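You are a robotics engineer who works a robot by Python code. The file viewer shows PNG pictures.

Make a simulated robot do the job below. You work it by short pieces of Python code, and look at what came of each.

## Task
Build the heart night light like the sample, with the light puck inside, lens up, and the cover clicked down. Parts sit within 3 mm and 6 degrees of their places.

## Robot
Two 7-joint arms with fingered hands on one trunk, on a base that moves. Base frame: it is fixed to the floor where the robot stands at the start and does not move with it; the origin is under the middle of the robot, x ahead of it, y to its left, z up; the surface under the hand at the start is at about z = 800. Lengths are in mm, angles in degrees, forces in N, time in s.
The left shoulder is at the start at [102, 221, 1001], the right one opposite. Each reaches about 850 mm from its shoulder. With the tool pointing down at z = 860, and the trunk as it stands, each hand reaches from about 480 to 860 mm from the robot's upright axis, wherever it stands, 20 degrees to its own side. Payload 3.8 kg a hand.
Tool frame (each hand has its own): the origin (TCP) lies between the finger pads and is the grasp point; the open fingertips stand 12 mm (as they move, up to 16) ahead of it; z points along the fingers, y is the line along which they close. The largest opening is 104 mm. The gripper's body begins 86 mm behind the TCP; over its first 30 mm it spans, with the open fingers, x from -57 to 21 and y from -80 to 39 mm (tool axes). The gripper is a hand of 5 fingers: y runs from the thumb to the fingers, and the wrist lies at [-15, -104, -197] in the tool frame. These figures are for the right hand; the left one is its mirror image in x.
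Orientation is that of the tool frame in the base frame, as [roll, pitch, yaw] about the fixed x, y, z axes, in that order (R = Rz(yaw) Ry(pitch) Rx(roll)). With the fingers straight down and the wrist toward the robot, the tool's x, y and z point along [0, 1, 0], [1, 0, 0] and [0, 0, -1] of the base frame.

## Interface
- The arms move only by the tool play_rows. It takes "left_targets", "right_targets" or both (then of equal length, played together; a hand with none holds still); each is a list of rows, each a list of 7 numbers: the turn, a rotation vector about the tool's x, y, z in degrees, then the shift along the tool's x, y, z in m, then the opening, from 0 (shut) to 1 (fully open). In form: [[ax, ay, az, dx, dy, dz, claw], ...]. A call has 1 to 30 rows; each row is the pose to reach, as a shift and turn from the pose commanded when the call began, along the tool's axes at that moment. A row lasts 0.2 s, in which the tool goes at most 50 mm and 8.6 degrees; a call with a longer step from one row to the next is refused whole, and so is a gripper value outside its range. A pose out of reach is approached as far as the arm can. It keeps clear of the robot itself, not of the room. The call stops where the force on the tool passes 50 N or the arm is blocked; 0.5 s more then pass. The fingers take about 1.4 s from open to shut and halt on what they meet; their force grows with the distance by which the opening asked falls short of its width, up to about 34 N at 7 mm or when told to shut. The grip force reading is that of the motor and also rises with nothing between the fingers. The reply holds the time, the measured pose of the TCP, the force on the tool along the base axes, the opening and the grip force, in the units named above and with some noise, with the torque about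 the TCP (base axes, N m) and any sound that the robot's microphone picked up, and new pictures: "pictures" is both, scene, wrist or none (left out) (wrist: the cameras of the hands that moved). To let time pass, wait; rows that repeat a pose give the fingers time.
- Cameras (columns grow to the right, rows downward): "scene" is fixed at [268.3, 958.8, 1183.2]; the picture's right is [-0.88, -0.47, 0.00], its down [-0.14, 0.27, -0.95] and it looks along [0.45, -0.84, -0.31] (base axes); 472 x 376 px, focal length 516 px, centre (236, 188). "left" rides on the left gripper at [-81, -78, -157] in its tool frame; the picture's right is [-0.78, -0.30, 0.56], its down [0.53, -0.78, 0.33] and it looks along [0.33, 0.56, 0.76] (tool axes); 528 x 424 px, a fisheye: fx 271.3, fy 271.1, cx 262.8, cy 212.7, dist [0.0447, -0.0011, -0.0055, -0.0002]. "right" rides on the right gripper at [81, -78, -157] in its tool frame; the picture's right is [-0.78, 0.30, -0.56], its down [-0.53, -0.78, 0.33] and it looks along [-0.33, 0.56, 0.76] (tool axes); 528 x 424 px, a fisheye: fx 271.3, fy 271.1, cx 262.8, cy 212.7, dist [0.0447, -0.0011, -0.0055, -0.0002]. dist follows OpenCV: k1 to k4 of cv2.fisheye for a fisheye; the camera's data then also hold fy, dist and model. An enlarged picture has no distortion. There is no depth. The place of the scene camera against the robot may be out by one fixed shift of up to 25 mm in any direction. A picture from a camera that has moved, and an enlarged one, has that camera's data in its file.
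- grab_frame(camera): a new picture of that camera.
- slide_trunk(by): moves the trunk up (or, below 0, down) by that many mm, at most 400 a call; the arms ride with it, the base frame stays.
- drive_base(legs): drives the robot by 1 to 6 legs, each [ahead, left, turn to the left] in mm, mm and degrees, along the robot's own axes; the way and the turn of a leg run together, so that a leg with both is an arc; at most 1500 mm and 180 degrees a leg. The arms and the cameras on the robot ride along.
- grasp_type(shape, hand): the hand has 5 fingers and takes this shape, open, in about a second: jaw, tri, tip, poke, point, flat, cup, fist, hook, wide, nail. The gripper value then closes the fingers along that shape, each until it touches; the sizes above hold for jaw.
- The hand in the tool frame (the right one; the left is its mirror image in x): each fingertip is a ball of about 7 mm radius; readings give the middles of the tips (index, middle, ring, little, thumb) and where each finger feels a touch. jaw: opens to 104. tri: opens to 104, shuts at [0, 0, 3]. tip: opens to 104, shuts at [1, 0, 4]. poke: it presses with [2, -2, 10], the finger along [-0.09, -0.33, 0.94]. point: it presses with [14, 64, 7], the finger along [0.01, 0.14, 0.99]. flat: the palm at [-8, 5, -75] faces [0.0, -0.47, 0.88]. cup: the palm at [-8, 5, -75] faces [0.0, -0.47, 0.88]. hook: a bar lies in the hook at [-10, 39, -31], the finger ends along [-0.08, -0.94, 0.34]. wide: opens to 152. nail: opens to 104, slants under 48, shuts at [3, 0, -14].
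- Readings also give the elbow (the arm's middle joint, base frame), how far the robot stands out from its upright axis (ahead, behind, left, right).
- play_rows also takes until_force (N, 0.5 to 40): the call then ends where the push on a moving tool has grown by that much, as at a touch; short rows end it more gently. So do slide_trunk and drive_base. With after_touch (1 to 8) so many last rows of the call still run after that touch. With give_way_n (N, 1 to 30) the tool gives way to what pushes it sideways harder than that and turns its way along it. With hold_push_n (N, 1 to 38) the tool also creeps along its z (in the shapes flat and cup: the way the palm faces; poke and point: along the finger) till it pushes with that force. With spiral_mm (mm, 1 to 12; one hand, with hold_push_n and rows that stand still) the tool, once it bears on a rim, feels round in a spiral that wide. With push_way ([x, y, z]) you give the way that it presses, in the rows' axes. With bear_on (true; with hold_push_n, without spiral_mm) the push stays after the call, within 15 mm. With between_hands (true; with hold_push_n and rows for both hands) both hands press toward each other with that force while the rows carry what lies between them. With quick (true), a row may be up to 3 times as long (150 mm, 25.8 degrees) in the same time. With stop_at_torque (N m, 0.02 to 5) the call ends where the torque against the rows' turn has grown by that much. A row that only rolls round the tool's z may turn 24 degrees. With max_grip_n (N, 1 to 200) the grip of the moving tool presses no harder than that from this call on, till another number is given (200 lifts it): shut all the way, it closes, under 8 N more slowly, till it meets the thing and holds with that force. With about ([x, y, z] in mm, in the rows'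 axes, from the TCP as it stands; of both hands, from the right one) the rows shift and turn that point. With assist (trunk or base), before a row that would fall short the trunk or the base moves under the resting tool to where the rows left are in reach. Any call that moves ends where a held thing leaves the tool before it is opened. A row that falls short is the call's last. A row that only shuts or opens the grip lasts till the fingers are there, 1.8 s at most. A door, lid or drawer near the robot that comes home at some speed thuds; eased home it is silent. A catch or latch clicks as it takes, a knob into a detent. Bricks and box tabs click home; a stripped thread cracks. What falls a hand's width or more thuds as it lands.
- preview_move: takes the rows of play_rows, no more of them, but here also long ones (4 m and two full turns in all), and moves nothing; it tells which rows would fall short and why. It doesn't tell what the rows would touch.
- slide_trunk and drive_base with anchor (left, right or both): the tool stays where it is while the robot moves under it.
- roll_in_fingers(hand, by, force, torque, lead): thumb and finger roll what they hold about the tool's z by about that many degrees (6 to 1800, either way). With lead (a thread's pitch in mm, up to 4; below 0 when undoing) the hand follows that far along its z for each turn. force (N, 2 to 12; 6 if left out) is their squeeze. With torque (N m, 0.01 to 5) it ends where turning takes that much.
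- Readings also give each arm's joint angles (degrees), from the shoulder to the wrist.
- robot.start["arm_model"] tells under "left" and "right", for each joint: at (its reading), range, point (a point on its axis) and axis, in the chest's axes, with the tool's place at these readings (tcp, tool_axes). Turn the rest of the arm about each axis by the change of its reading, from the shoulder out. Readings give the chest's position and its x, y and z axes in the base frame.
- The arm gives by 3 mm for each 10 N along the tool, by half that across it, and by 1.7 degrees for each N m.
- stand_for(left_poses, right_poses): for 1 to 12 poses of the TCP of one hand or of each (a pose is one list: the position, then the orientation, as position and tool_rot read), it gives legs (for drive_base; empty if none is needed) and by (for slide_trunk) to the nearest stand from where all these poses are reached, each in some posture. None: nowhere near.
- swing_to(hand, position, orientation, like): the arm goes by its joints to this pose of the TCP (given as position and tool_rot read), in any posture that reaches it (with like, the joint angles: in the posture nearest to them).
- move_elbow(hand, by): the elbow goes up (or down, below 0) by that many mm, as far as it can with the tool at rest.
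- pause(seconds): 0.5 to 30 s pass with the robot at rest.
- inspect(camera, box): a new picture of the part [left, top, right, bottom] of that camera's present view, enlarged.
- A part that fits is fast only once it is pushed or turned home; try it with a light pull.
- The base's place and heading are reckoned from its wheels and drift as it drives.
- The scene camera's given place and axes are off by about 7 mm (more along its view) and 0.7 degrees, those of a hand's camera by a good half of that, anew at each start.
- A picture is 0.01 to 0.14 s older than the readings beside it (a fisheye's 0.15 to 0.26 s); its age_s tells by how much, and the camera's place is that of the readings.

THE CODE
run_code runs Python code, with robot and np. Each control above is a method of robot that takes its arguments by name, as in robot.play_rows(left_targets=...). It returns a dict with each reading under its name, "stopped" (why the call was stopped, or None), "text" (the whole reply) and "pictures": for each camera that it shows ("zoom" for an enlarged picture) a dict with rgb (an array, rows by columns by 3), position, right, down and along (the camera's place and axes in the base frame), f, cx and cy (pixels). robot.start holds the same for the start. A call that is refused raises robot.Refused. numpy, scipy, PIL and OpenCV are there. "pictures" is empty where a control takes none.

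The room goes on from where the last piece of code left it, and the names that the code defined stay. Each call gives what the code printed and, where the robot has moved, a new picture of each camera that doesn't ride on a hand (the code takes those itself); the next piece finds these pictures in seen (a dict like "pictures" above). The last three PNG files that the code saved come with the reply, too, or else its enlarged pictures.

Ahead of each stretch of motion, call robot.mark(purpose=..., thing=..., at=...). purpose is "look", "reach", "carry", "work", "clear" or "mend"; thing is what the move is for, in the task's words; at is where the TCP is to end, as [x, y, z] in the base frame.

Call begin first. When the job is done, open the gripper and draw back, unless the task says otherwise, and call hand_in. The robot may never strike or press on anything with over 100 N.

Request:
begin()

```text
The code runs in /workdir/runs/start0.
t: 0.0
left_position: [476.7, 322.7, 1087.1]
left_tool_rot: [180.0, 0.0, 90.0]
left_contact_force: [0.9, -0.7, -0.6]
left_wrist_torque: [0.02, -0.03, 0.01]
left_width: 103.5
left_grasp_force: 0.1
left_shape: jaw
left_fingertips: [[-6.4, 58.1, 1.9], [11.1, 59.6, 4.0], [27.7, 60.1, 0.2], [43.4, 57.6, -18.9], [0.2, -59.2, 1.9]]
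left_joint angles: [105.4, 64.6, -30.8, 108.9, 80.5, -115.2, 33.6]
left_elbow: [242.0, 479.1, 1016.7]
right_position: [498.8, -87.4, 1077.5]
right_tool_rot: [-180.0, 0.0, 90.0]
right_contact_force: [0.5, 0.1, 0.3]
right_wrist_torque: [-0.02, 0.01, -0.01]
right_width: 103.3
right_grasp_force: 0.0
right_shape: jaw
right_fingertips: [[5.3, 57.8, 2.0], [-11.1, 58.3, 4.0], [-28.2, 58.8, -0.3], [-43.0, 57.1, -18.9], [-0.2, -58.5, 1.8]]
right_joint angles: [121.9, 33.0, -55.1, 106.8, 75.4, -115.2, 64.4]
right_elbow: [349.2, -360.9, 1076.3]
trunk travel left (down, up): [-100.0, 356.0]
robot x, y, heading: [0.2, -2.3, 0.0]
stands out: [575.0, 388.0, 556.0, 435.0]
chest position: [64.5, -0.3, 1012.8]
chest axes: [[0.9459, 0.0, -0.3246], [0.0, 1.0, -0.0001], [0.3246, 0.0001, 0.9459]]
at 0 s; pictures: scene
```

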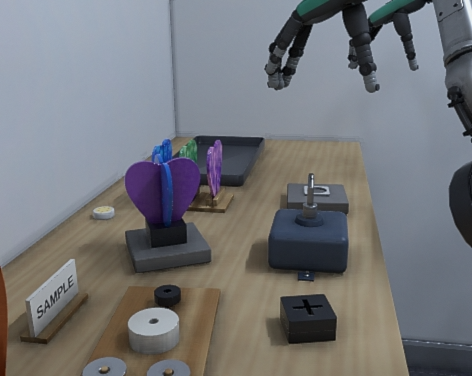

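```python
from PIL import Image
import cv2, json
print(robot.start.keys())
def save(p,name,s=1):
    im=Image.fromarray(np.asarray(p['rgb']).astype(np.uint8))
    if s!=1: im=im.resize((int(im.width*s),int(im.height*s)),Image.LANCZOS)
    im.save(name)
P={}
for c in ['scene','left','right']:
    r=robot.grab_frame(camera=c)
    P[c]=r['pictures'][c]
    print(c,{k:v for k,v in P[c].items() if k!='rgb'})
    save(P[c],c+'.png',2)
print(robot.start['arm_model'])
```

```text
dict_keys(['stopped', 'text', 't', 'left_position', 'left_tool_rot', 'left_contact_force', 'left_wrist_torque', 'left_width', 'left_grasp_force', 'left_shape', 'left_fingertips', 'left_joint angles', 'left_elbow', 'right_position', 'right_tool_rot', 'right_contact_force', 'right_wrist_torque', 'right_width', 'right_grasp_force', 'right_shape', 'right_fingertips', 'right_joint angles', 'right_elbow', 'trunk travel left (down, up)', 'robot x, y, heading', 'stands out', 'chest position', 'chest axes', 'pictures', 'arm_model'])
scene {'position': array([ 268.3,  958.8, 1183.2]), 'right': array([-0.883 , -0.4693,  0.    ]), 'down': array([-0.1446,  0.272 , -0.9514]), 'along': array([ 0.4465, -0.8401, -0.3081]), 'f': 516.5, 'cx': 236.0, 'cy': 188.0, 'age_s': 0.058}
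left {'position': array([ 398.4,  241.2, 1245.1]), 'right': array([-0.2962, -0.7768, -0.5558]), 'down': array([-0.7768,  0.5345, -0.333 ]), 'along': array([ 0.5557,  0.3331, -0.7618]), 'f': 271.3, 'cx': 262.8, 'cy': 212.7, 'fy': 271.1, 'dist': array([ 0.0447, -0.0011, -0.0055, -0.0002]), 'model': 'fisheye', 'age_s': 0.238}
right {'position': array([ 420.7,   -4.5, 1234. ]), 'right': array([ 0.2953, -0.7771,  0.5558]), 'down': array([-0.7781, -0.5332, -0.3321]), 'along': array([ 0.5545, -0.3343, -0.7621]), 'f': 271.3, 'cx': 262.8, 'cy': 212.7, 'fy': 271.1, 'dist': array([ 0.0447, -0.0011, -0.0055, -0.0002]), 'model': 'fisheye', 'age_s': 0.181}
{'left': {'at': [105.43, 64.57, -30.75, 108.95, 80.51, -115.17, 33.61], 'range': [[-66.0, 170.0], [-23.0, 147.0], [-147.0, 147.0], [2.0, 144.0], [-164.0, 164.0], [-115.0, 115.0], [-172.0, 172.0]], 'point': [[39.6, 152.0, 0.2], [39.6, 221.0, 0.2], [75.8, 300.2, 10.2], [166.8, 478.3, 61.7], [187.8, 448.9, 164.6], [203.5, 337.1, 357.0], [249.0, 337.2, 326.2]], 'axis': [[0.0, -1.0, -0.0001], [-0.2664, -0.0001, 0.9639], [-0.4138, -0.9031, -0.1144], [0.8843, -0.3689, -0.2862], [-0.0702, 0.501, -0.8626], [-0.3095, -0.833, -0.4586], [-0.8284, -0.0005, 0.5601]], 'slides': [False, False, False, False, False, False, False], 'tcp': [366.3, 322.2, 204.3], 'tool_axes': [[-0.0006, 1.0, 0.0001], [0.9459, 0.0005, 0.3246], [0.3246, 0.0002, -0.9459]]}, 'right': {'at': [121.91, 33.0, -55.11, 106.81, 75.41, -115.17, 64.36], 'range': [[-66.0, 170.0], [-23.0, 147.0], [-147.0, 147.0], [2.0, 144.0], [-164.0, 164.0], [-115.0, 115.0], [-172.0, 172.0]], 'point': [[39.6, -152.1, 0.2], [39.6, -221.2, 0.2], [102.0, -268.9, 39.0], [249.7, -359.9, 151.0], [256.6, -283.8, 228.8], [227.0, -101.8, 354.3], [272.6, -101.8, 323.5]], 'axis': [[0.0, -1.0, -0.0001], [0.5289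, 0.0001, -0.8487], [0.7118, -0.5446, 0.4435], [-0.6982, -0.4798, 0.5313], [-0.1326, 0.816, 0.5626], [0.505, -0.4328, 0.7468], [0.8283, -0.0002, -0.5603]], 'slides': [False, False, False, False, False, False, False], 'tcp': [389.8, -86.8, 201.6], 'tool_axes': [[0.0003, 1.0, 0.0], [0.9459, -0.0003, 0.3243], [0.3243, -0.0001, -0.9459]]}}
at 0 s; pictures: scene.png, left.png, right.png
```

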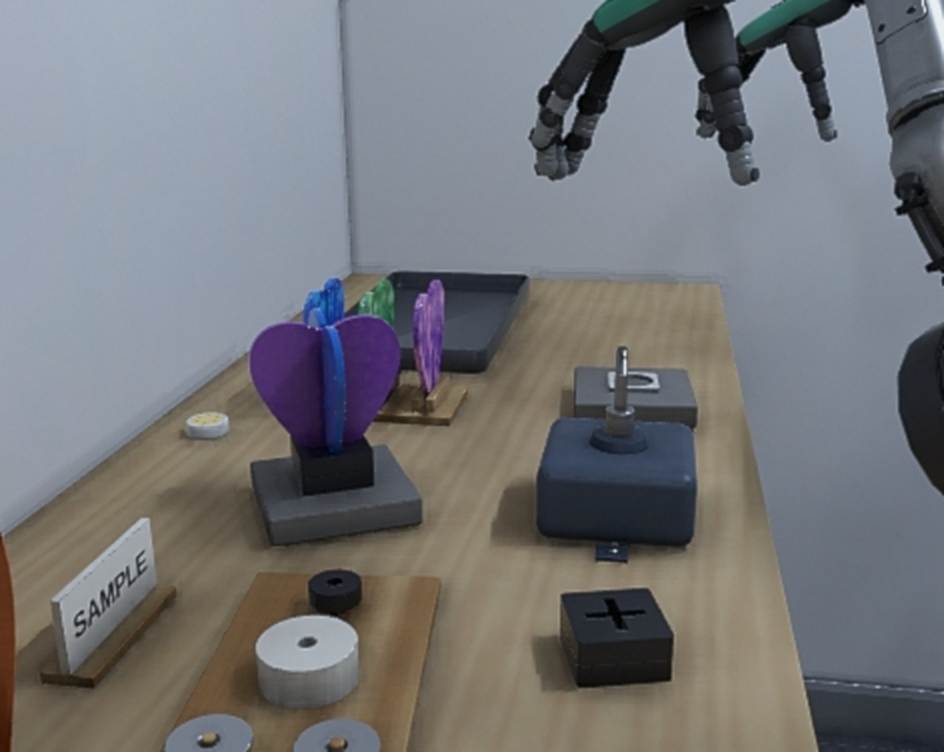

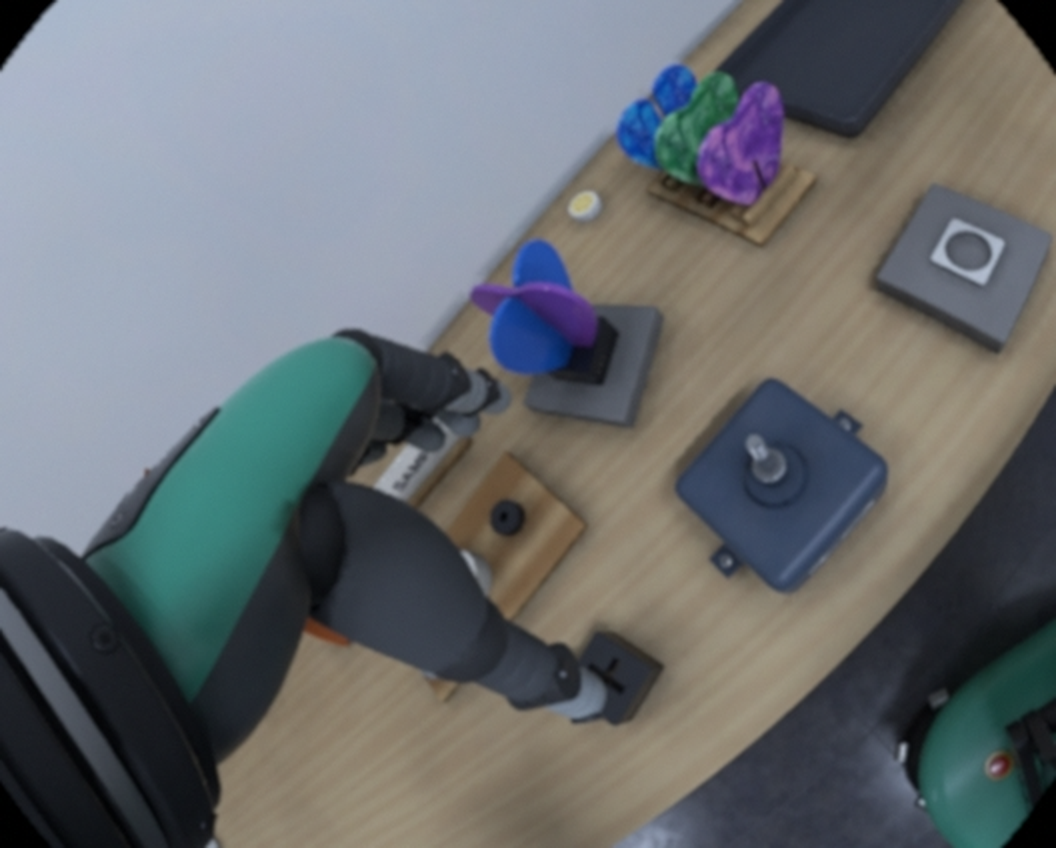

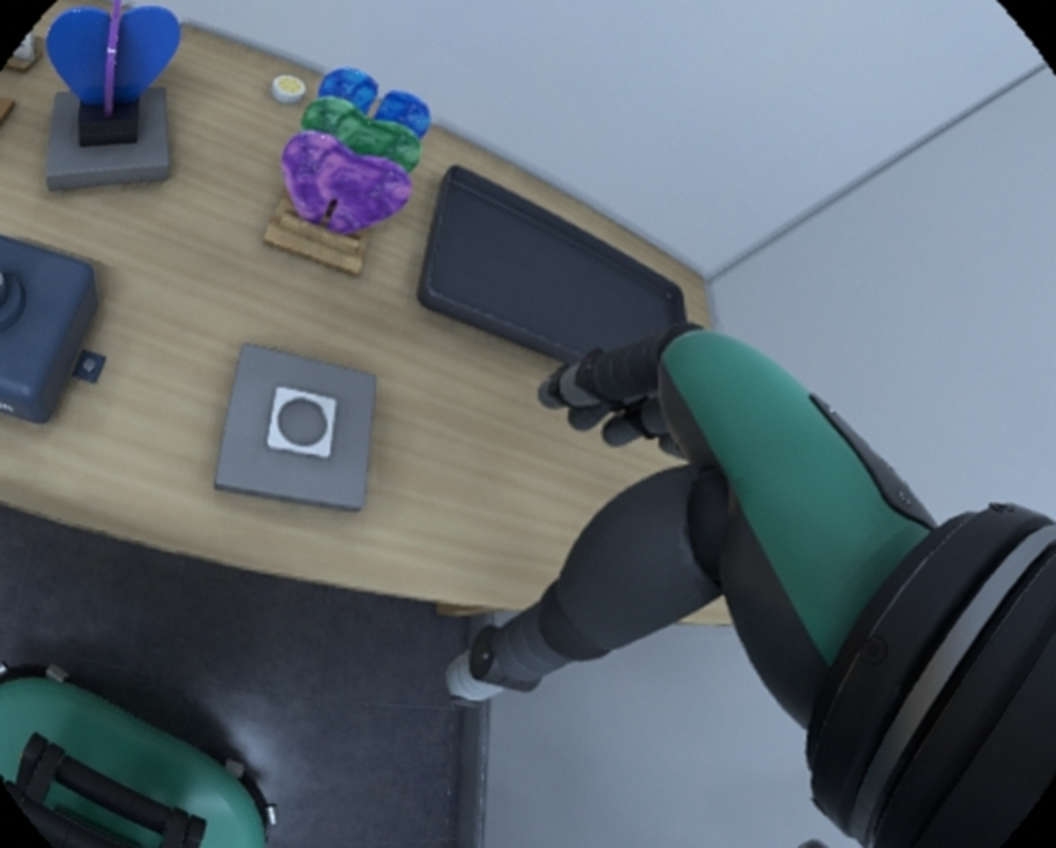

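```python
def insp(cam,box,name=None):
    r=robot.inspect(camera=cam,box=box)
    p=r['pictures']['zoom']
    if name: save(p,name)
    return p
Z={}
Z['s_sample']=insp('scene',[115,130,235,280],'a.png')
Z['r_base']=insp('right',[95,160,205,265],'b.png')
Z['r_rack']=insp('right',[120,20,230,145],'c.png')
for k in Z: print(k,Z[k]['rgb'].shape,{a:v for a,v in Z[k].items() if a!='rgb'})
```

```text
s_sample (376, 472, 3) {'position': array([ 268.3,  958.8, 1183.2]), 'right': array([-0.883 , -0.4693,  0.    ]), 'down': array([-0.1446,  0.272 , -0.9514]), 'along': array([ 0.4465, -0.8401, -0.3081]), 'f': 1294.8, 'cx': 388.9, 'cy': 145.4, 'age_s': 0.058}
r_base (528, 528, 3) {'position': array([ 420.7,   -4.5, 1234. ]), 'right': array([ 0.2953, -0.7771,  0.5558]), 'down': array([-0.7781, -0.5332, -0.3321]), 'along': array([ 0.5545, -0.3343, -0.7621]), 'f': 1076.7, 'cx': 760.2, 'cy': 264.8, 'age_s': 0.181}
r_rack (528, 528, 3) {'position': array([ 420.7,   -4.5, 1234. ]), 'right': array([ 0.2953, -0.7771,  0.5558]), 'down': array([-0.7781, -0.5332, -0.3321]), 'along': array([ 0.5545, -0.3343, -0.7621]), 'f': 781.9, 'cx': 581.8, 'cy': 727.7, 'age_s': 0.181}
at 0 s; pictures: a.png, b.png, c.png
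```

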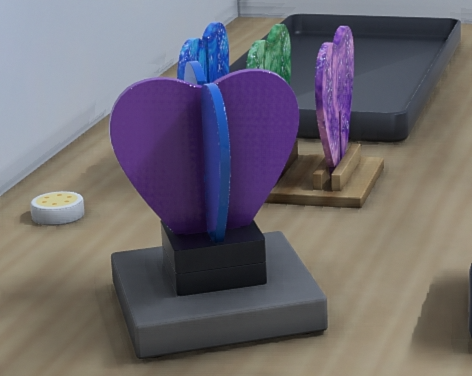

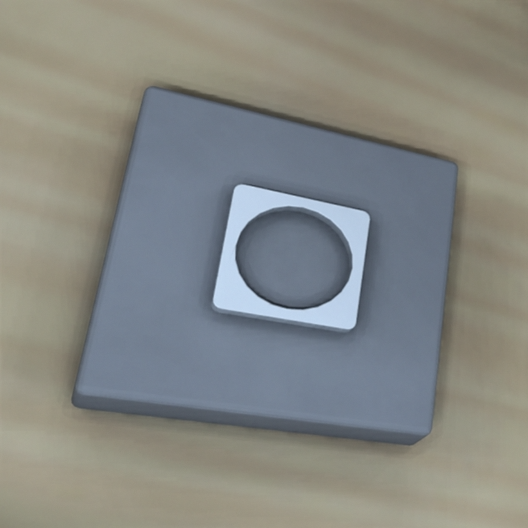

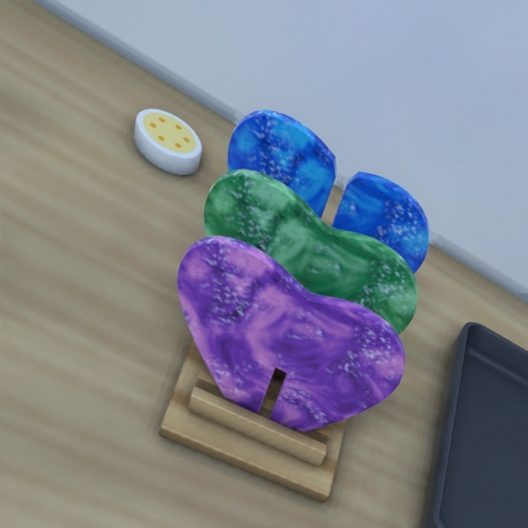

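```python
Z['l_sample']=insp('left',[230,112,340,222],'a.png')
Z['r_sample']=insp('right',[10,0,110,100],'b.png')
Z['l_rack']=insp('left',[300,20,415,135],'c.png')
```

```text
at 0 s; pictures: a.png, b.png, c.png
```

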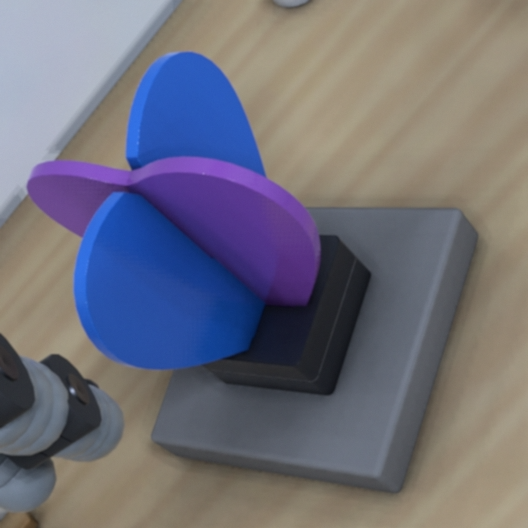

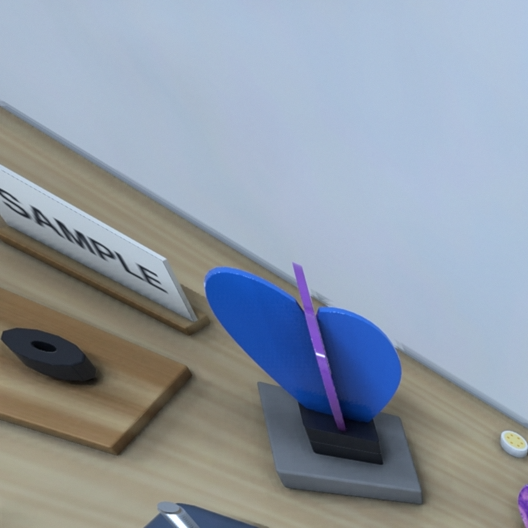

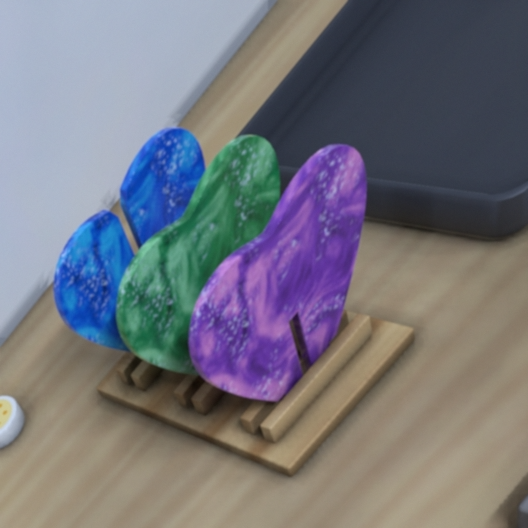

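```python
Z['s_cover']=insp('scene',[268,283,348,350],'a.png')
Z['l_cover']=insp('left',[275,305,345,375],'b.png')
Z['s_base']=insp('scene',[275,160,360,228],'c.png')
```

```text
at 0 s; pictures: a.png, b.png, c.png
```

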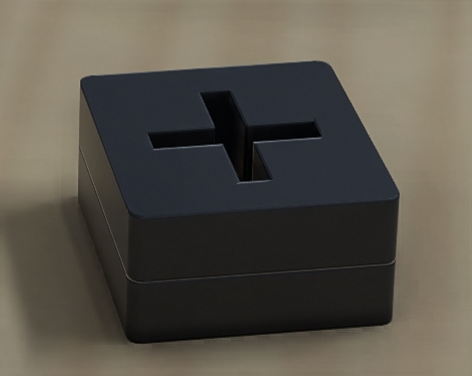

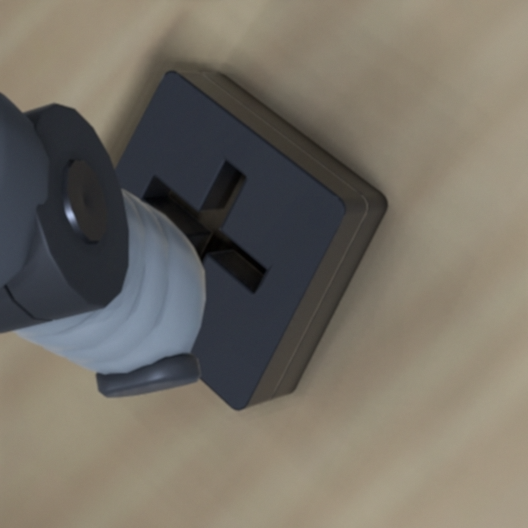

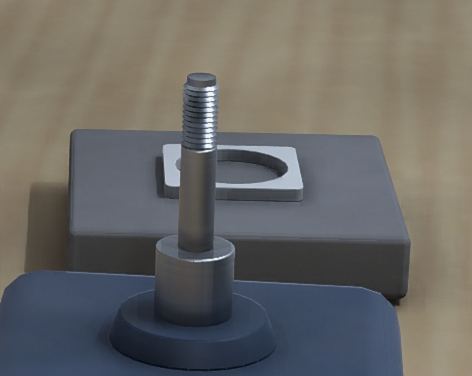

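```python
from scipy.spatial.transform import Rotation as Rot
from scipy.optimize import least_squares
np.set_printoptions(precision=1,suppress=True,linewidth=150)
def axes(p):
    M=np.array([p['right'],p['down'],p['along']],float).T
    u,s,vt=np.linalg.svd(M); return u@vt
def ray(p,uv):
    u,v=uv
    x=(u-p['cx'])/p['f']; y=(v-p['cy'])/p.get('fy',p['f'])
    if p.get('model')=='fisheye':
        td=np.hypot(x,y); k=p['dist']; th=td
        for i in range(20): th=td/(1+k[0]*th**2+k[1]*th**4+k[2]*th**6+k[3]*th**8)
        d=np.array([x/td*np.sin(th),y/td*np.sin(th),np.cos(th)])
    else:
        d=np.array([x,y,1.]); d/=np.linalg.norm(d)
    return np.array(p['position'],float), axes(p)@d
def proj(p,X):
    X=np.atleast_2d(X); c=(X-np.array(p['position']))@axes(p)
    if p.get('model')=='fisheye':
        r=np.hypot(c[:,0],c[:,1]); th=np.arctan2(r,c[:,2]); k=p['dist']
        td=th*(1+k[0]*th**2+k[1]*th**4+k[2]*th**6+k[3]*th**8)
        x=c[:,0]/r*td; y=c[:,1]/r*td
    else:
        x=c[:,0]/c[:,2]; y=c[:,1]/c[:,2]
    return np.stack([x*p['f']+p['cx'],y*p.get('fy',p['f'])+p['cy']],1)
def onz(p,uv,z):
    o,d=ray(p,uv); return o+d*(z-o[2])/d[2]
def tri(*obs):
    A=np.zeros((3,3));b=np.zeros(3);R=[]
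    for p,uv in obs:
        o,d=ray(p,uv); M=np.eye(3)-np.outer(d,d); A+=M;b+=M@o;R.append((o,M))
    X=np.linalg.solve(A,b)
    return X,[round(float(np.linalg.norm(M@(X-o))),1) for o,M in R]
Z['l_base']=insp('left',[432,85,528,181],'a.png')
Z['l_puck']=insp('left',[272,83,312,123],'b.png')
Z['r_puck']=insp('right',[124,25,164,65],'c.png')
```

```text
at 0 s; pictures: a.png, b.png, c.png
```

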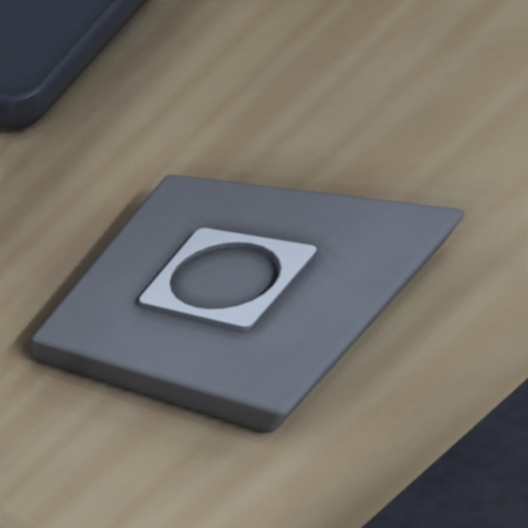

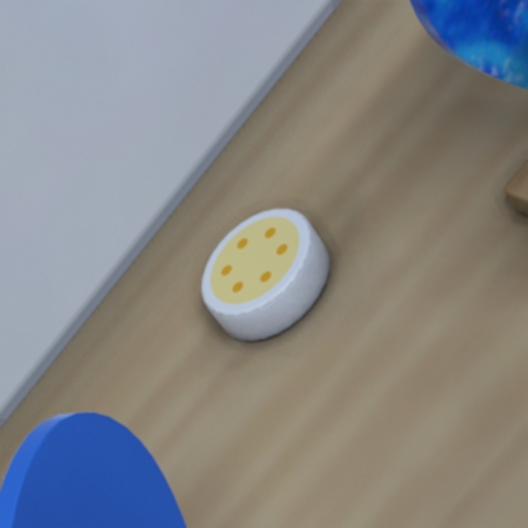

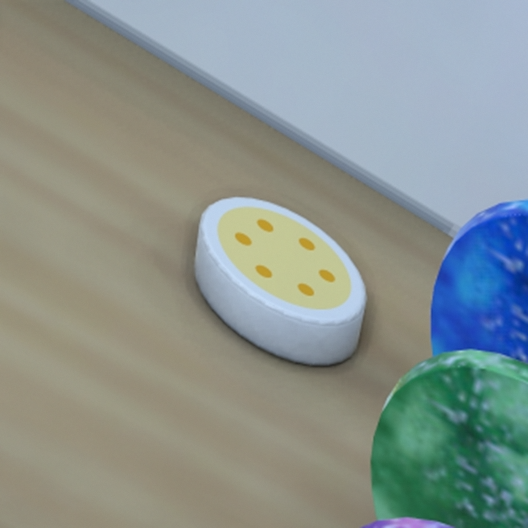

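```python
print('puck',tri((Z['l_puck'],(254,260)),(Z['r_puck'],(285,257.5))))
print('puck+s',tri((Z['l_puck'],(254,260)),(Z['r_puck'],(285,257.5)),(Z['s_sample'],(57.5,199))))
# frame corners: r_base: TL(235,182) TR(372,211) BR(355,326) BL(211,305)
rb=[(235,182),(372,211),(355,325),(211,304)]
for uv in rb: print('r',onz(Z['r_base'],uv,826))
lb=[(199,227),(319,245),(249,327),(136,300)]
for uv in lb: print('l',onz(Z['l_base'],uv,826))
sb=[(162,144),(295,147),(304,188),(164,186)]
for uv in sb: print('s',onz(Z['s_base'],uv,826))
print()
for a,b,c in [(0,3,3),(1,0,0),(2,1,1),(3,2,2)]:
    print(tri((Z['r_base'],rb[a]),(Z['l_base'],lb[b])),tri((Z['r_base'],rb[a]),(Z['l_base'],lb[b]),(Z['s_base'],sb[c])))
rp=[(147,85),(459,162),(431,435),(73,393)]
lp=[(32,343),(166,175),(466,210),(281,417)]
for a in range(4): print('plinth',tri((Z['r_base'],rp[a]),(Z['l_base'],lp[a])))
```

```text
puck (array([948.8, 251.5, 807.9]), [1.2, 1.2])
puck+s (array([932.9, 247.2, 826.5]), [5.3, 7.2, 9.1])
r [611.1  30.2 826. ]
r [630.7 -16.4 826. ]
r [585.5 -34.1 826. ]
r [565.5  11.9 826. ]
l [628.1 -20.8 826. ]
l [581.6 -40.6 826. ]
l [561.6   7.1 826. ]
l [609.5  26.3 826. ]
s [ 656.2 -100.6  826. ]
s [ 606.6 -122.4  826. ]
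s [586.7 -73.4 826. ]
s [636.  -49.9 826. ]

(array([607.1,  29.6, 832.6]), [0.8, 0.8]) (array([601.7,  32.5, 850.4]), [4.7, 6.4, 6.4])
(array([625.3, -16.2, 833.8]), [1.3, 1.3]) (array([619.4, -11.6, 851.3]), [4.3, 6.4, 6.3])
(array([578.7, -33.3, 837.5]), [2.0, 2.0]) (array([574.4, -28.6, 853.3]), [3.5, 6.1, 4.7])
(array([560.5,  11.5, 834.4]), [2.0, 2.0]) (array([556.2,  15.1, 852.5]), [4.2, 6.9, 5.2])
plinth (array([626.1,  74.7, 821.8]), [2.2, 2.2])
plinth (array([670.2, -34.8, 827.4]), [1.0, 1.0])
plinth (array([559.1, -78.8, 830.1]), [1.4, 1.4])
plinth (array([515.8,  30.2, 822.9]), [2.0, 2.0])
at 0 s; pictures: none, as the robot has not moved
```

```python
def ortho(p,z,x0,x1,y0,y1,res=1.0):
    xs=np.arange(x1,x0,-res); ys=np.arange(y1,y0,-res)
    X,Y=np.meshgrid(xs,ys,indexing='ij')
    pts=np.stack([X.ravel(),Y.ravel(),np.full(X.size,z)],1)
    uv=proj(p,pts).astype(np.float32)
    c=(pts-np.array(p['position']))@axes(p)
    uv[c[:,2]<=0]=-100
    return cv2.remap(np.asarray(p['rgb']).astype(np.uint8),uv[:,0].reshape(X.shape),uv[:,1].reshape(X.shape),cv2.INTER_CUBIC)
def grid(im,x0,x1,y0,y1,res,step=100):
    im=im.copy()
    for x in range(int(np.ceil(x0/step))*step,int(x1),step):
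        r=int(round((x1-x)/res)); cv2.line(im,(0,r),(im.shape[1],r),(255,255,0),1); cv2.putText(im,str(x),(2,r-2),0,0.4,(255,0,0),1)
    for y in range(int(np.ceil(y0/step))*step,int(y1),step):
        c=int(round((y1-y)/res)); cv2.line(im,(c,0),(c,im.shape[0]),(255,255,0),1); cv2.putText(im,str(y),(c+2,12),0,0.4,(255,0,0),1)
    return im
B=(250,1200,-450,750)
for c,n in zip(['left','right','scene'],'abc'):
    Image.fromarray(grid(ortho(P[c],800,*B,1.2),*B,1.2)).save(n+'.png')
```

```text
at 0 s; pictures: a.png, b.png, c.png
```

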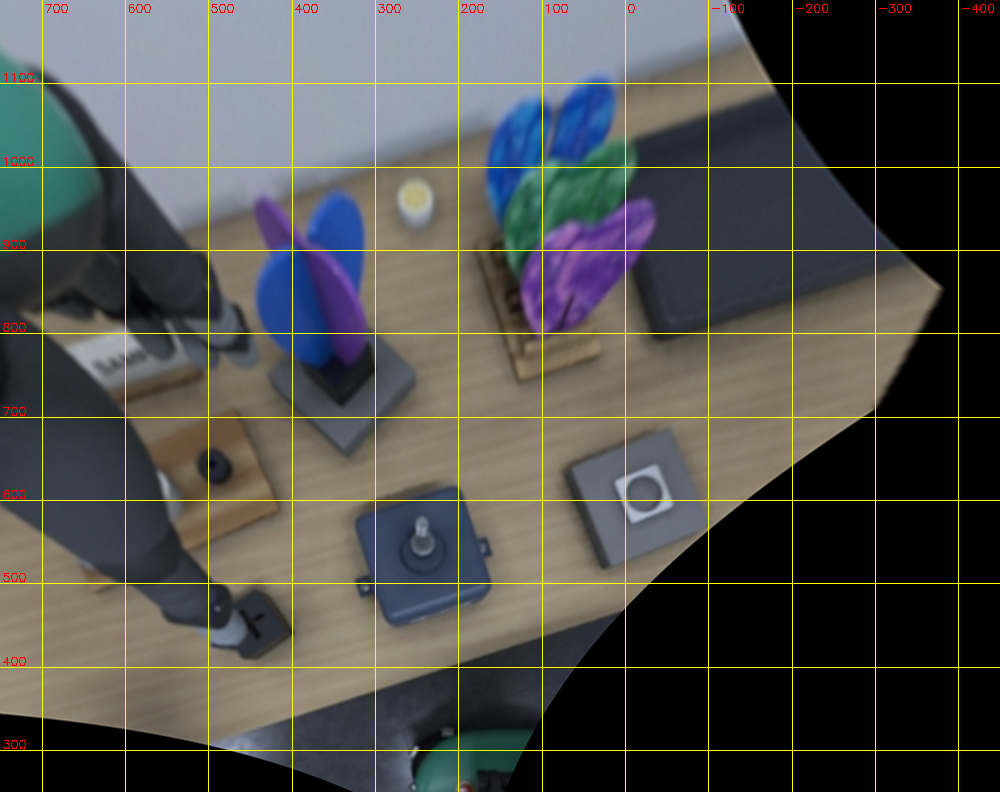

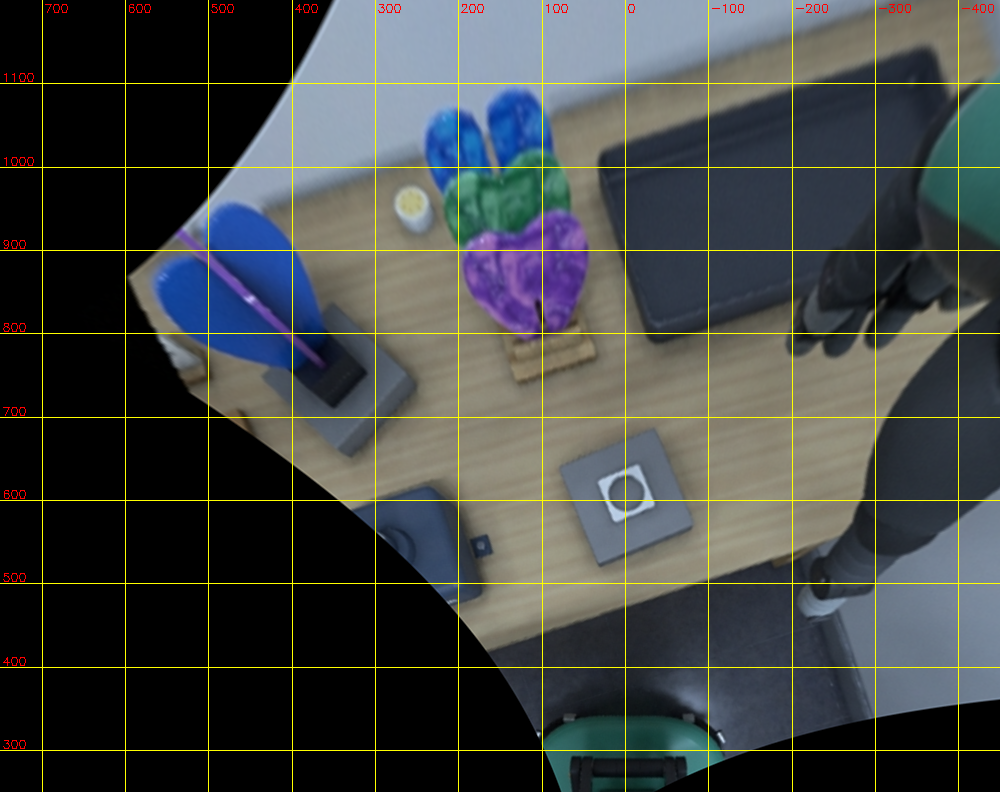

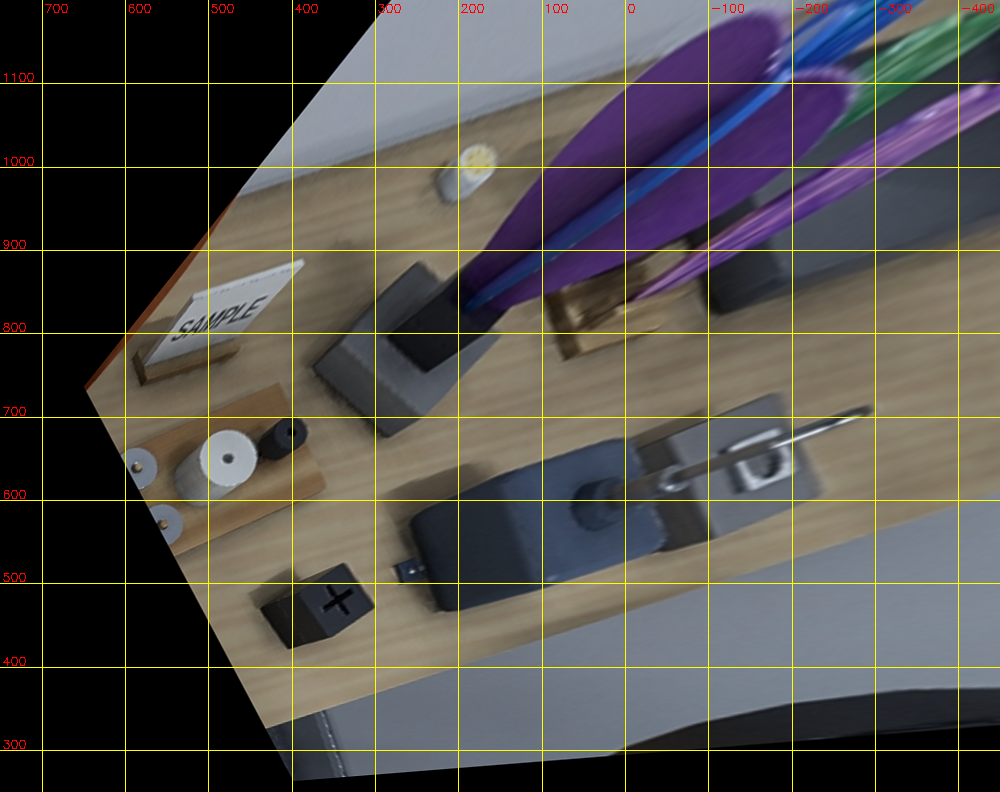

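```python
def insp(cam,box,name=None,s=1):
    r=robot.inspect(camera=cam,box=[int(b) for b in box])
    p=r['pictures']['zoom']; p['cam']=cam
    if name: save(p,name,s)
    return p
Z['r_rack2']=insp('right',[128,56,212,140],'a.png',2)
Z['l_rack2']=insp('left',[322,35,412,125],'b.png',2)
Z['s_rack']=insp('scene',[146,132,246,217],'c.png',2)
```

```text
at 0 s; pictures: a.png, b.png, c.png
```

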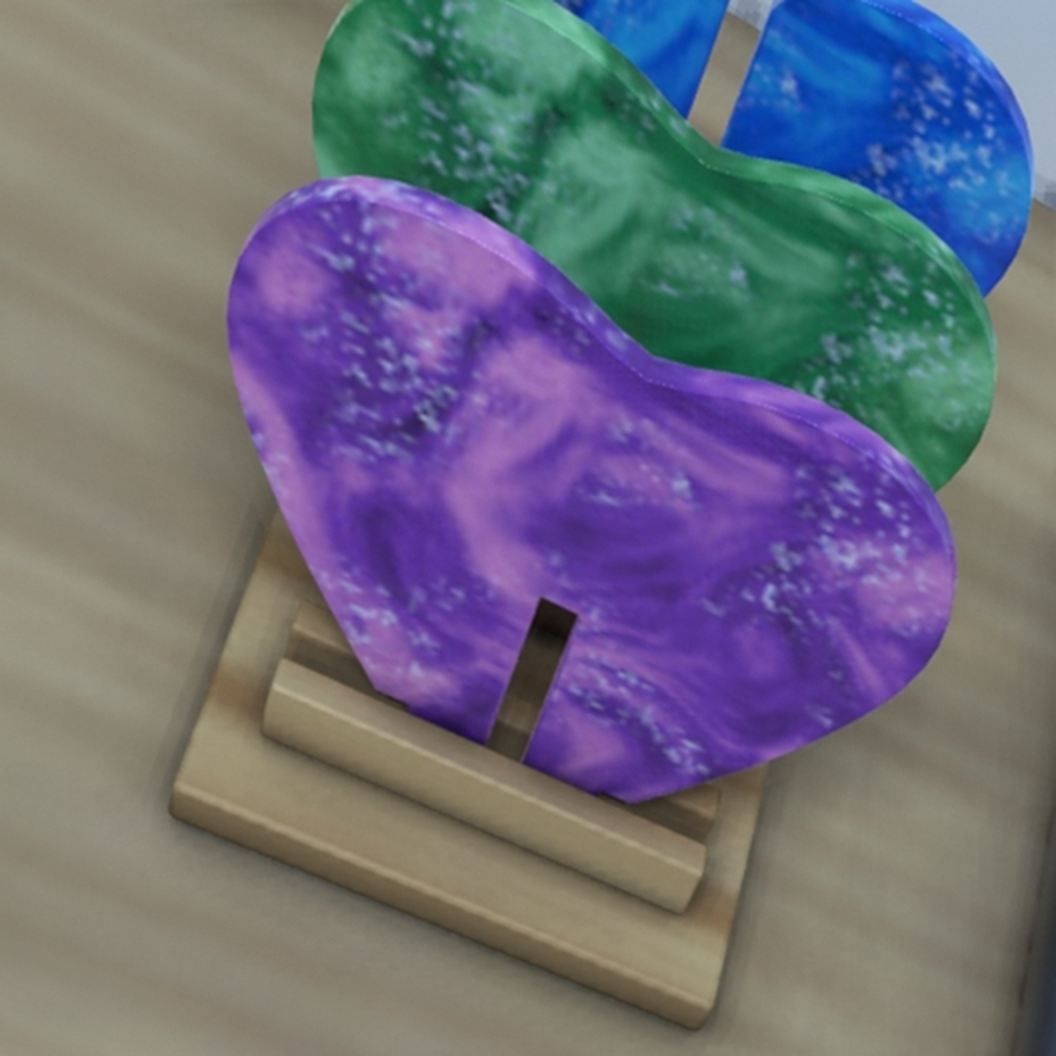

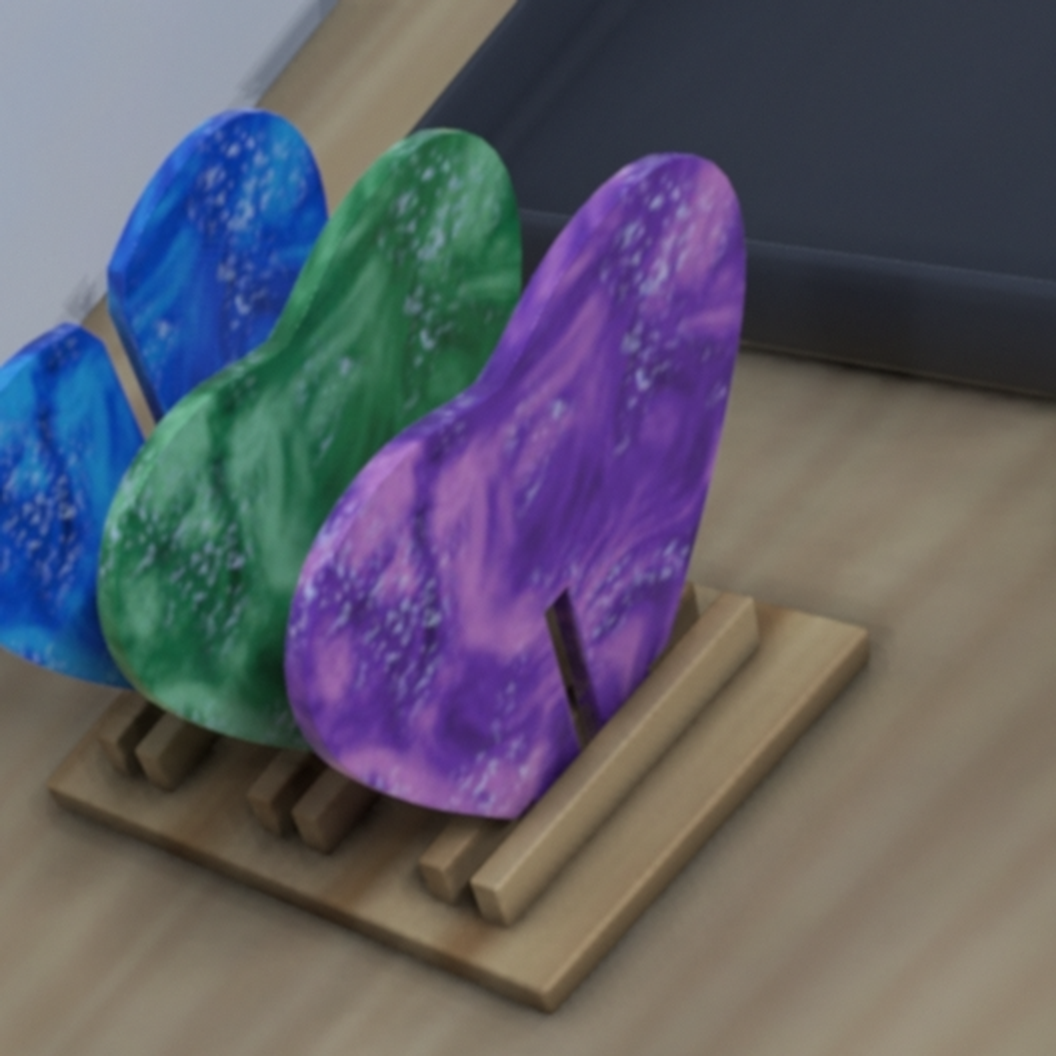

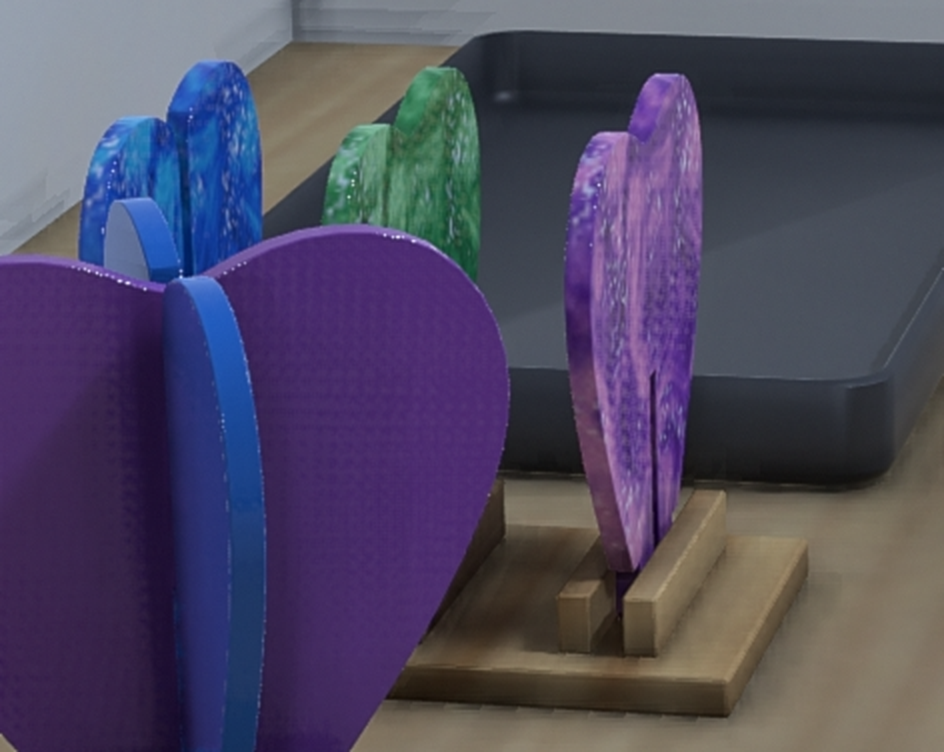

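```python
S0=robot.start
def Rof(rpy): return Rot.from_euler('xyz',rpy,degrees=True).as_matrix()
def tips(r,h): return np.array(r[h+'_position'])+np.array(r[h+'_fingertips'])@Rof(r[h+'_tool_rot']).T
def draw(p,pts,name,s=2,rad=None,lines=None):
    im=cv2.resize(np.asarray(p['rgb']).astype(np.uint8),None,fx=s,fy=s,interpolation=cv2.INTER_CUBIC)
    if pts is not None and len(pts):
        for X in np.atleast_2d(pts):
            uv=(proj(p,X)[0]+0.5)*s-0.5
            if np.abs(uv).max()>1e4: continue
            c=(int(round(uv[0])),int(round(uv[1])))
            cv2.circle(im,c,2,(255,0,0),-1)
            if rad:
                d=(X-np.array(p['position']))@axes(p)
                cv2.circle(im,c,int(rad*p['f']*s/d[2]),(255,255,0),1)
    for L in (lines or []):
        uv=(proj(p,np.array(L))+0.5)*s-0.5
        cv2.polylines(im,[np.round(uv*16).astype(np.int32)],False,(255,0,0),1,cv2.LINE_AA,4)
    Image.fromarray(im).save(name)
Z['s_hands']=insp('scene',[258,0,428,110])
draw(Z['s_hands'],np.vstack([tips(S0,'left'),tips(S0,'right')]),'a.png',2,7)
Z['l_hand']=insp('left',[170,160,350,380])
draw(Z['l_hand'],tips(S0,'left'),'b.png',2,7)
Z['r_hand']=insp('right',[190,160,380,380])
draw(Z['r_hand'],tips(S0,'right'),'c.png',2,7)
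```

```text
at 0 s; pictures: a.png, b.png, c.png
```

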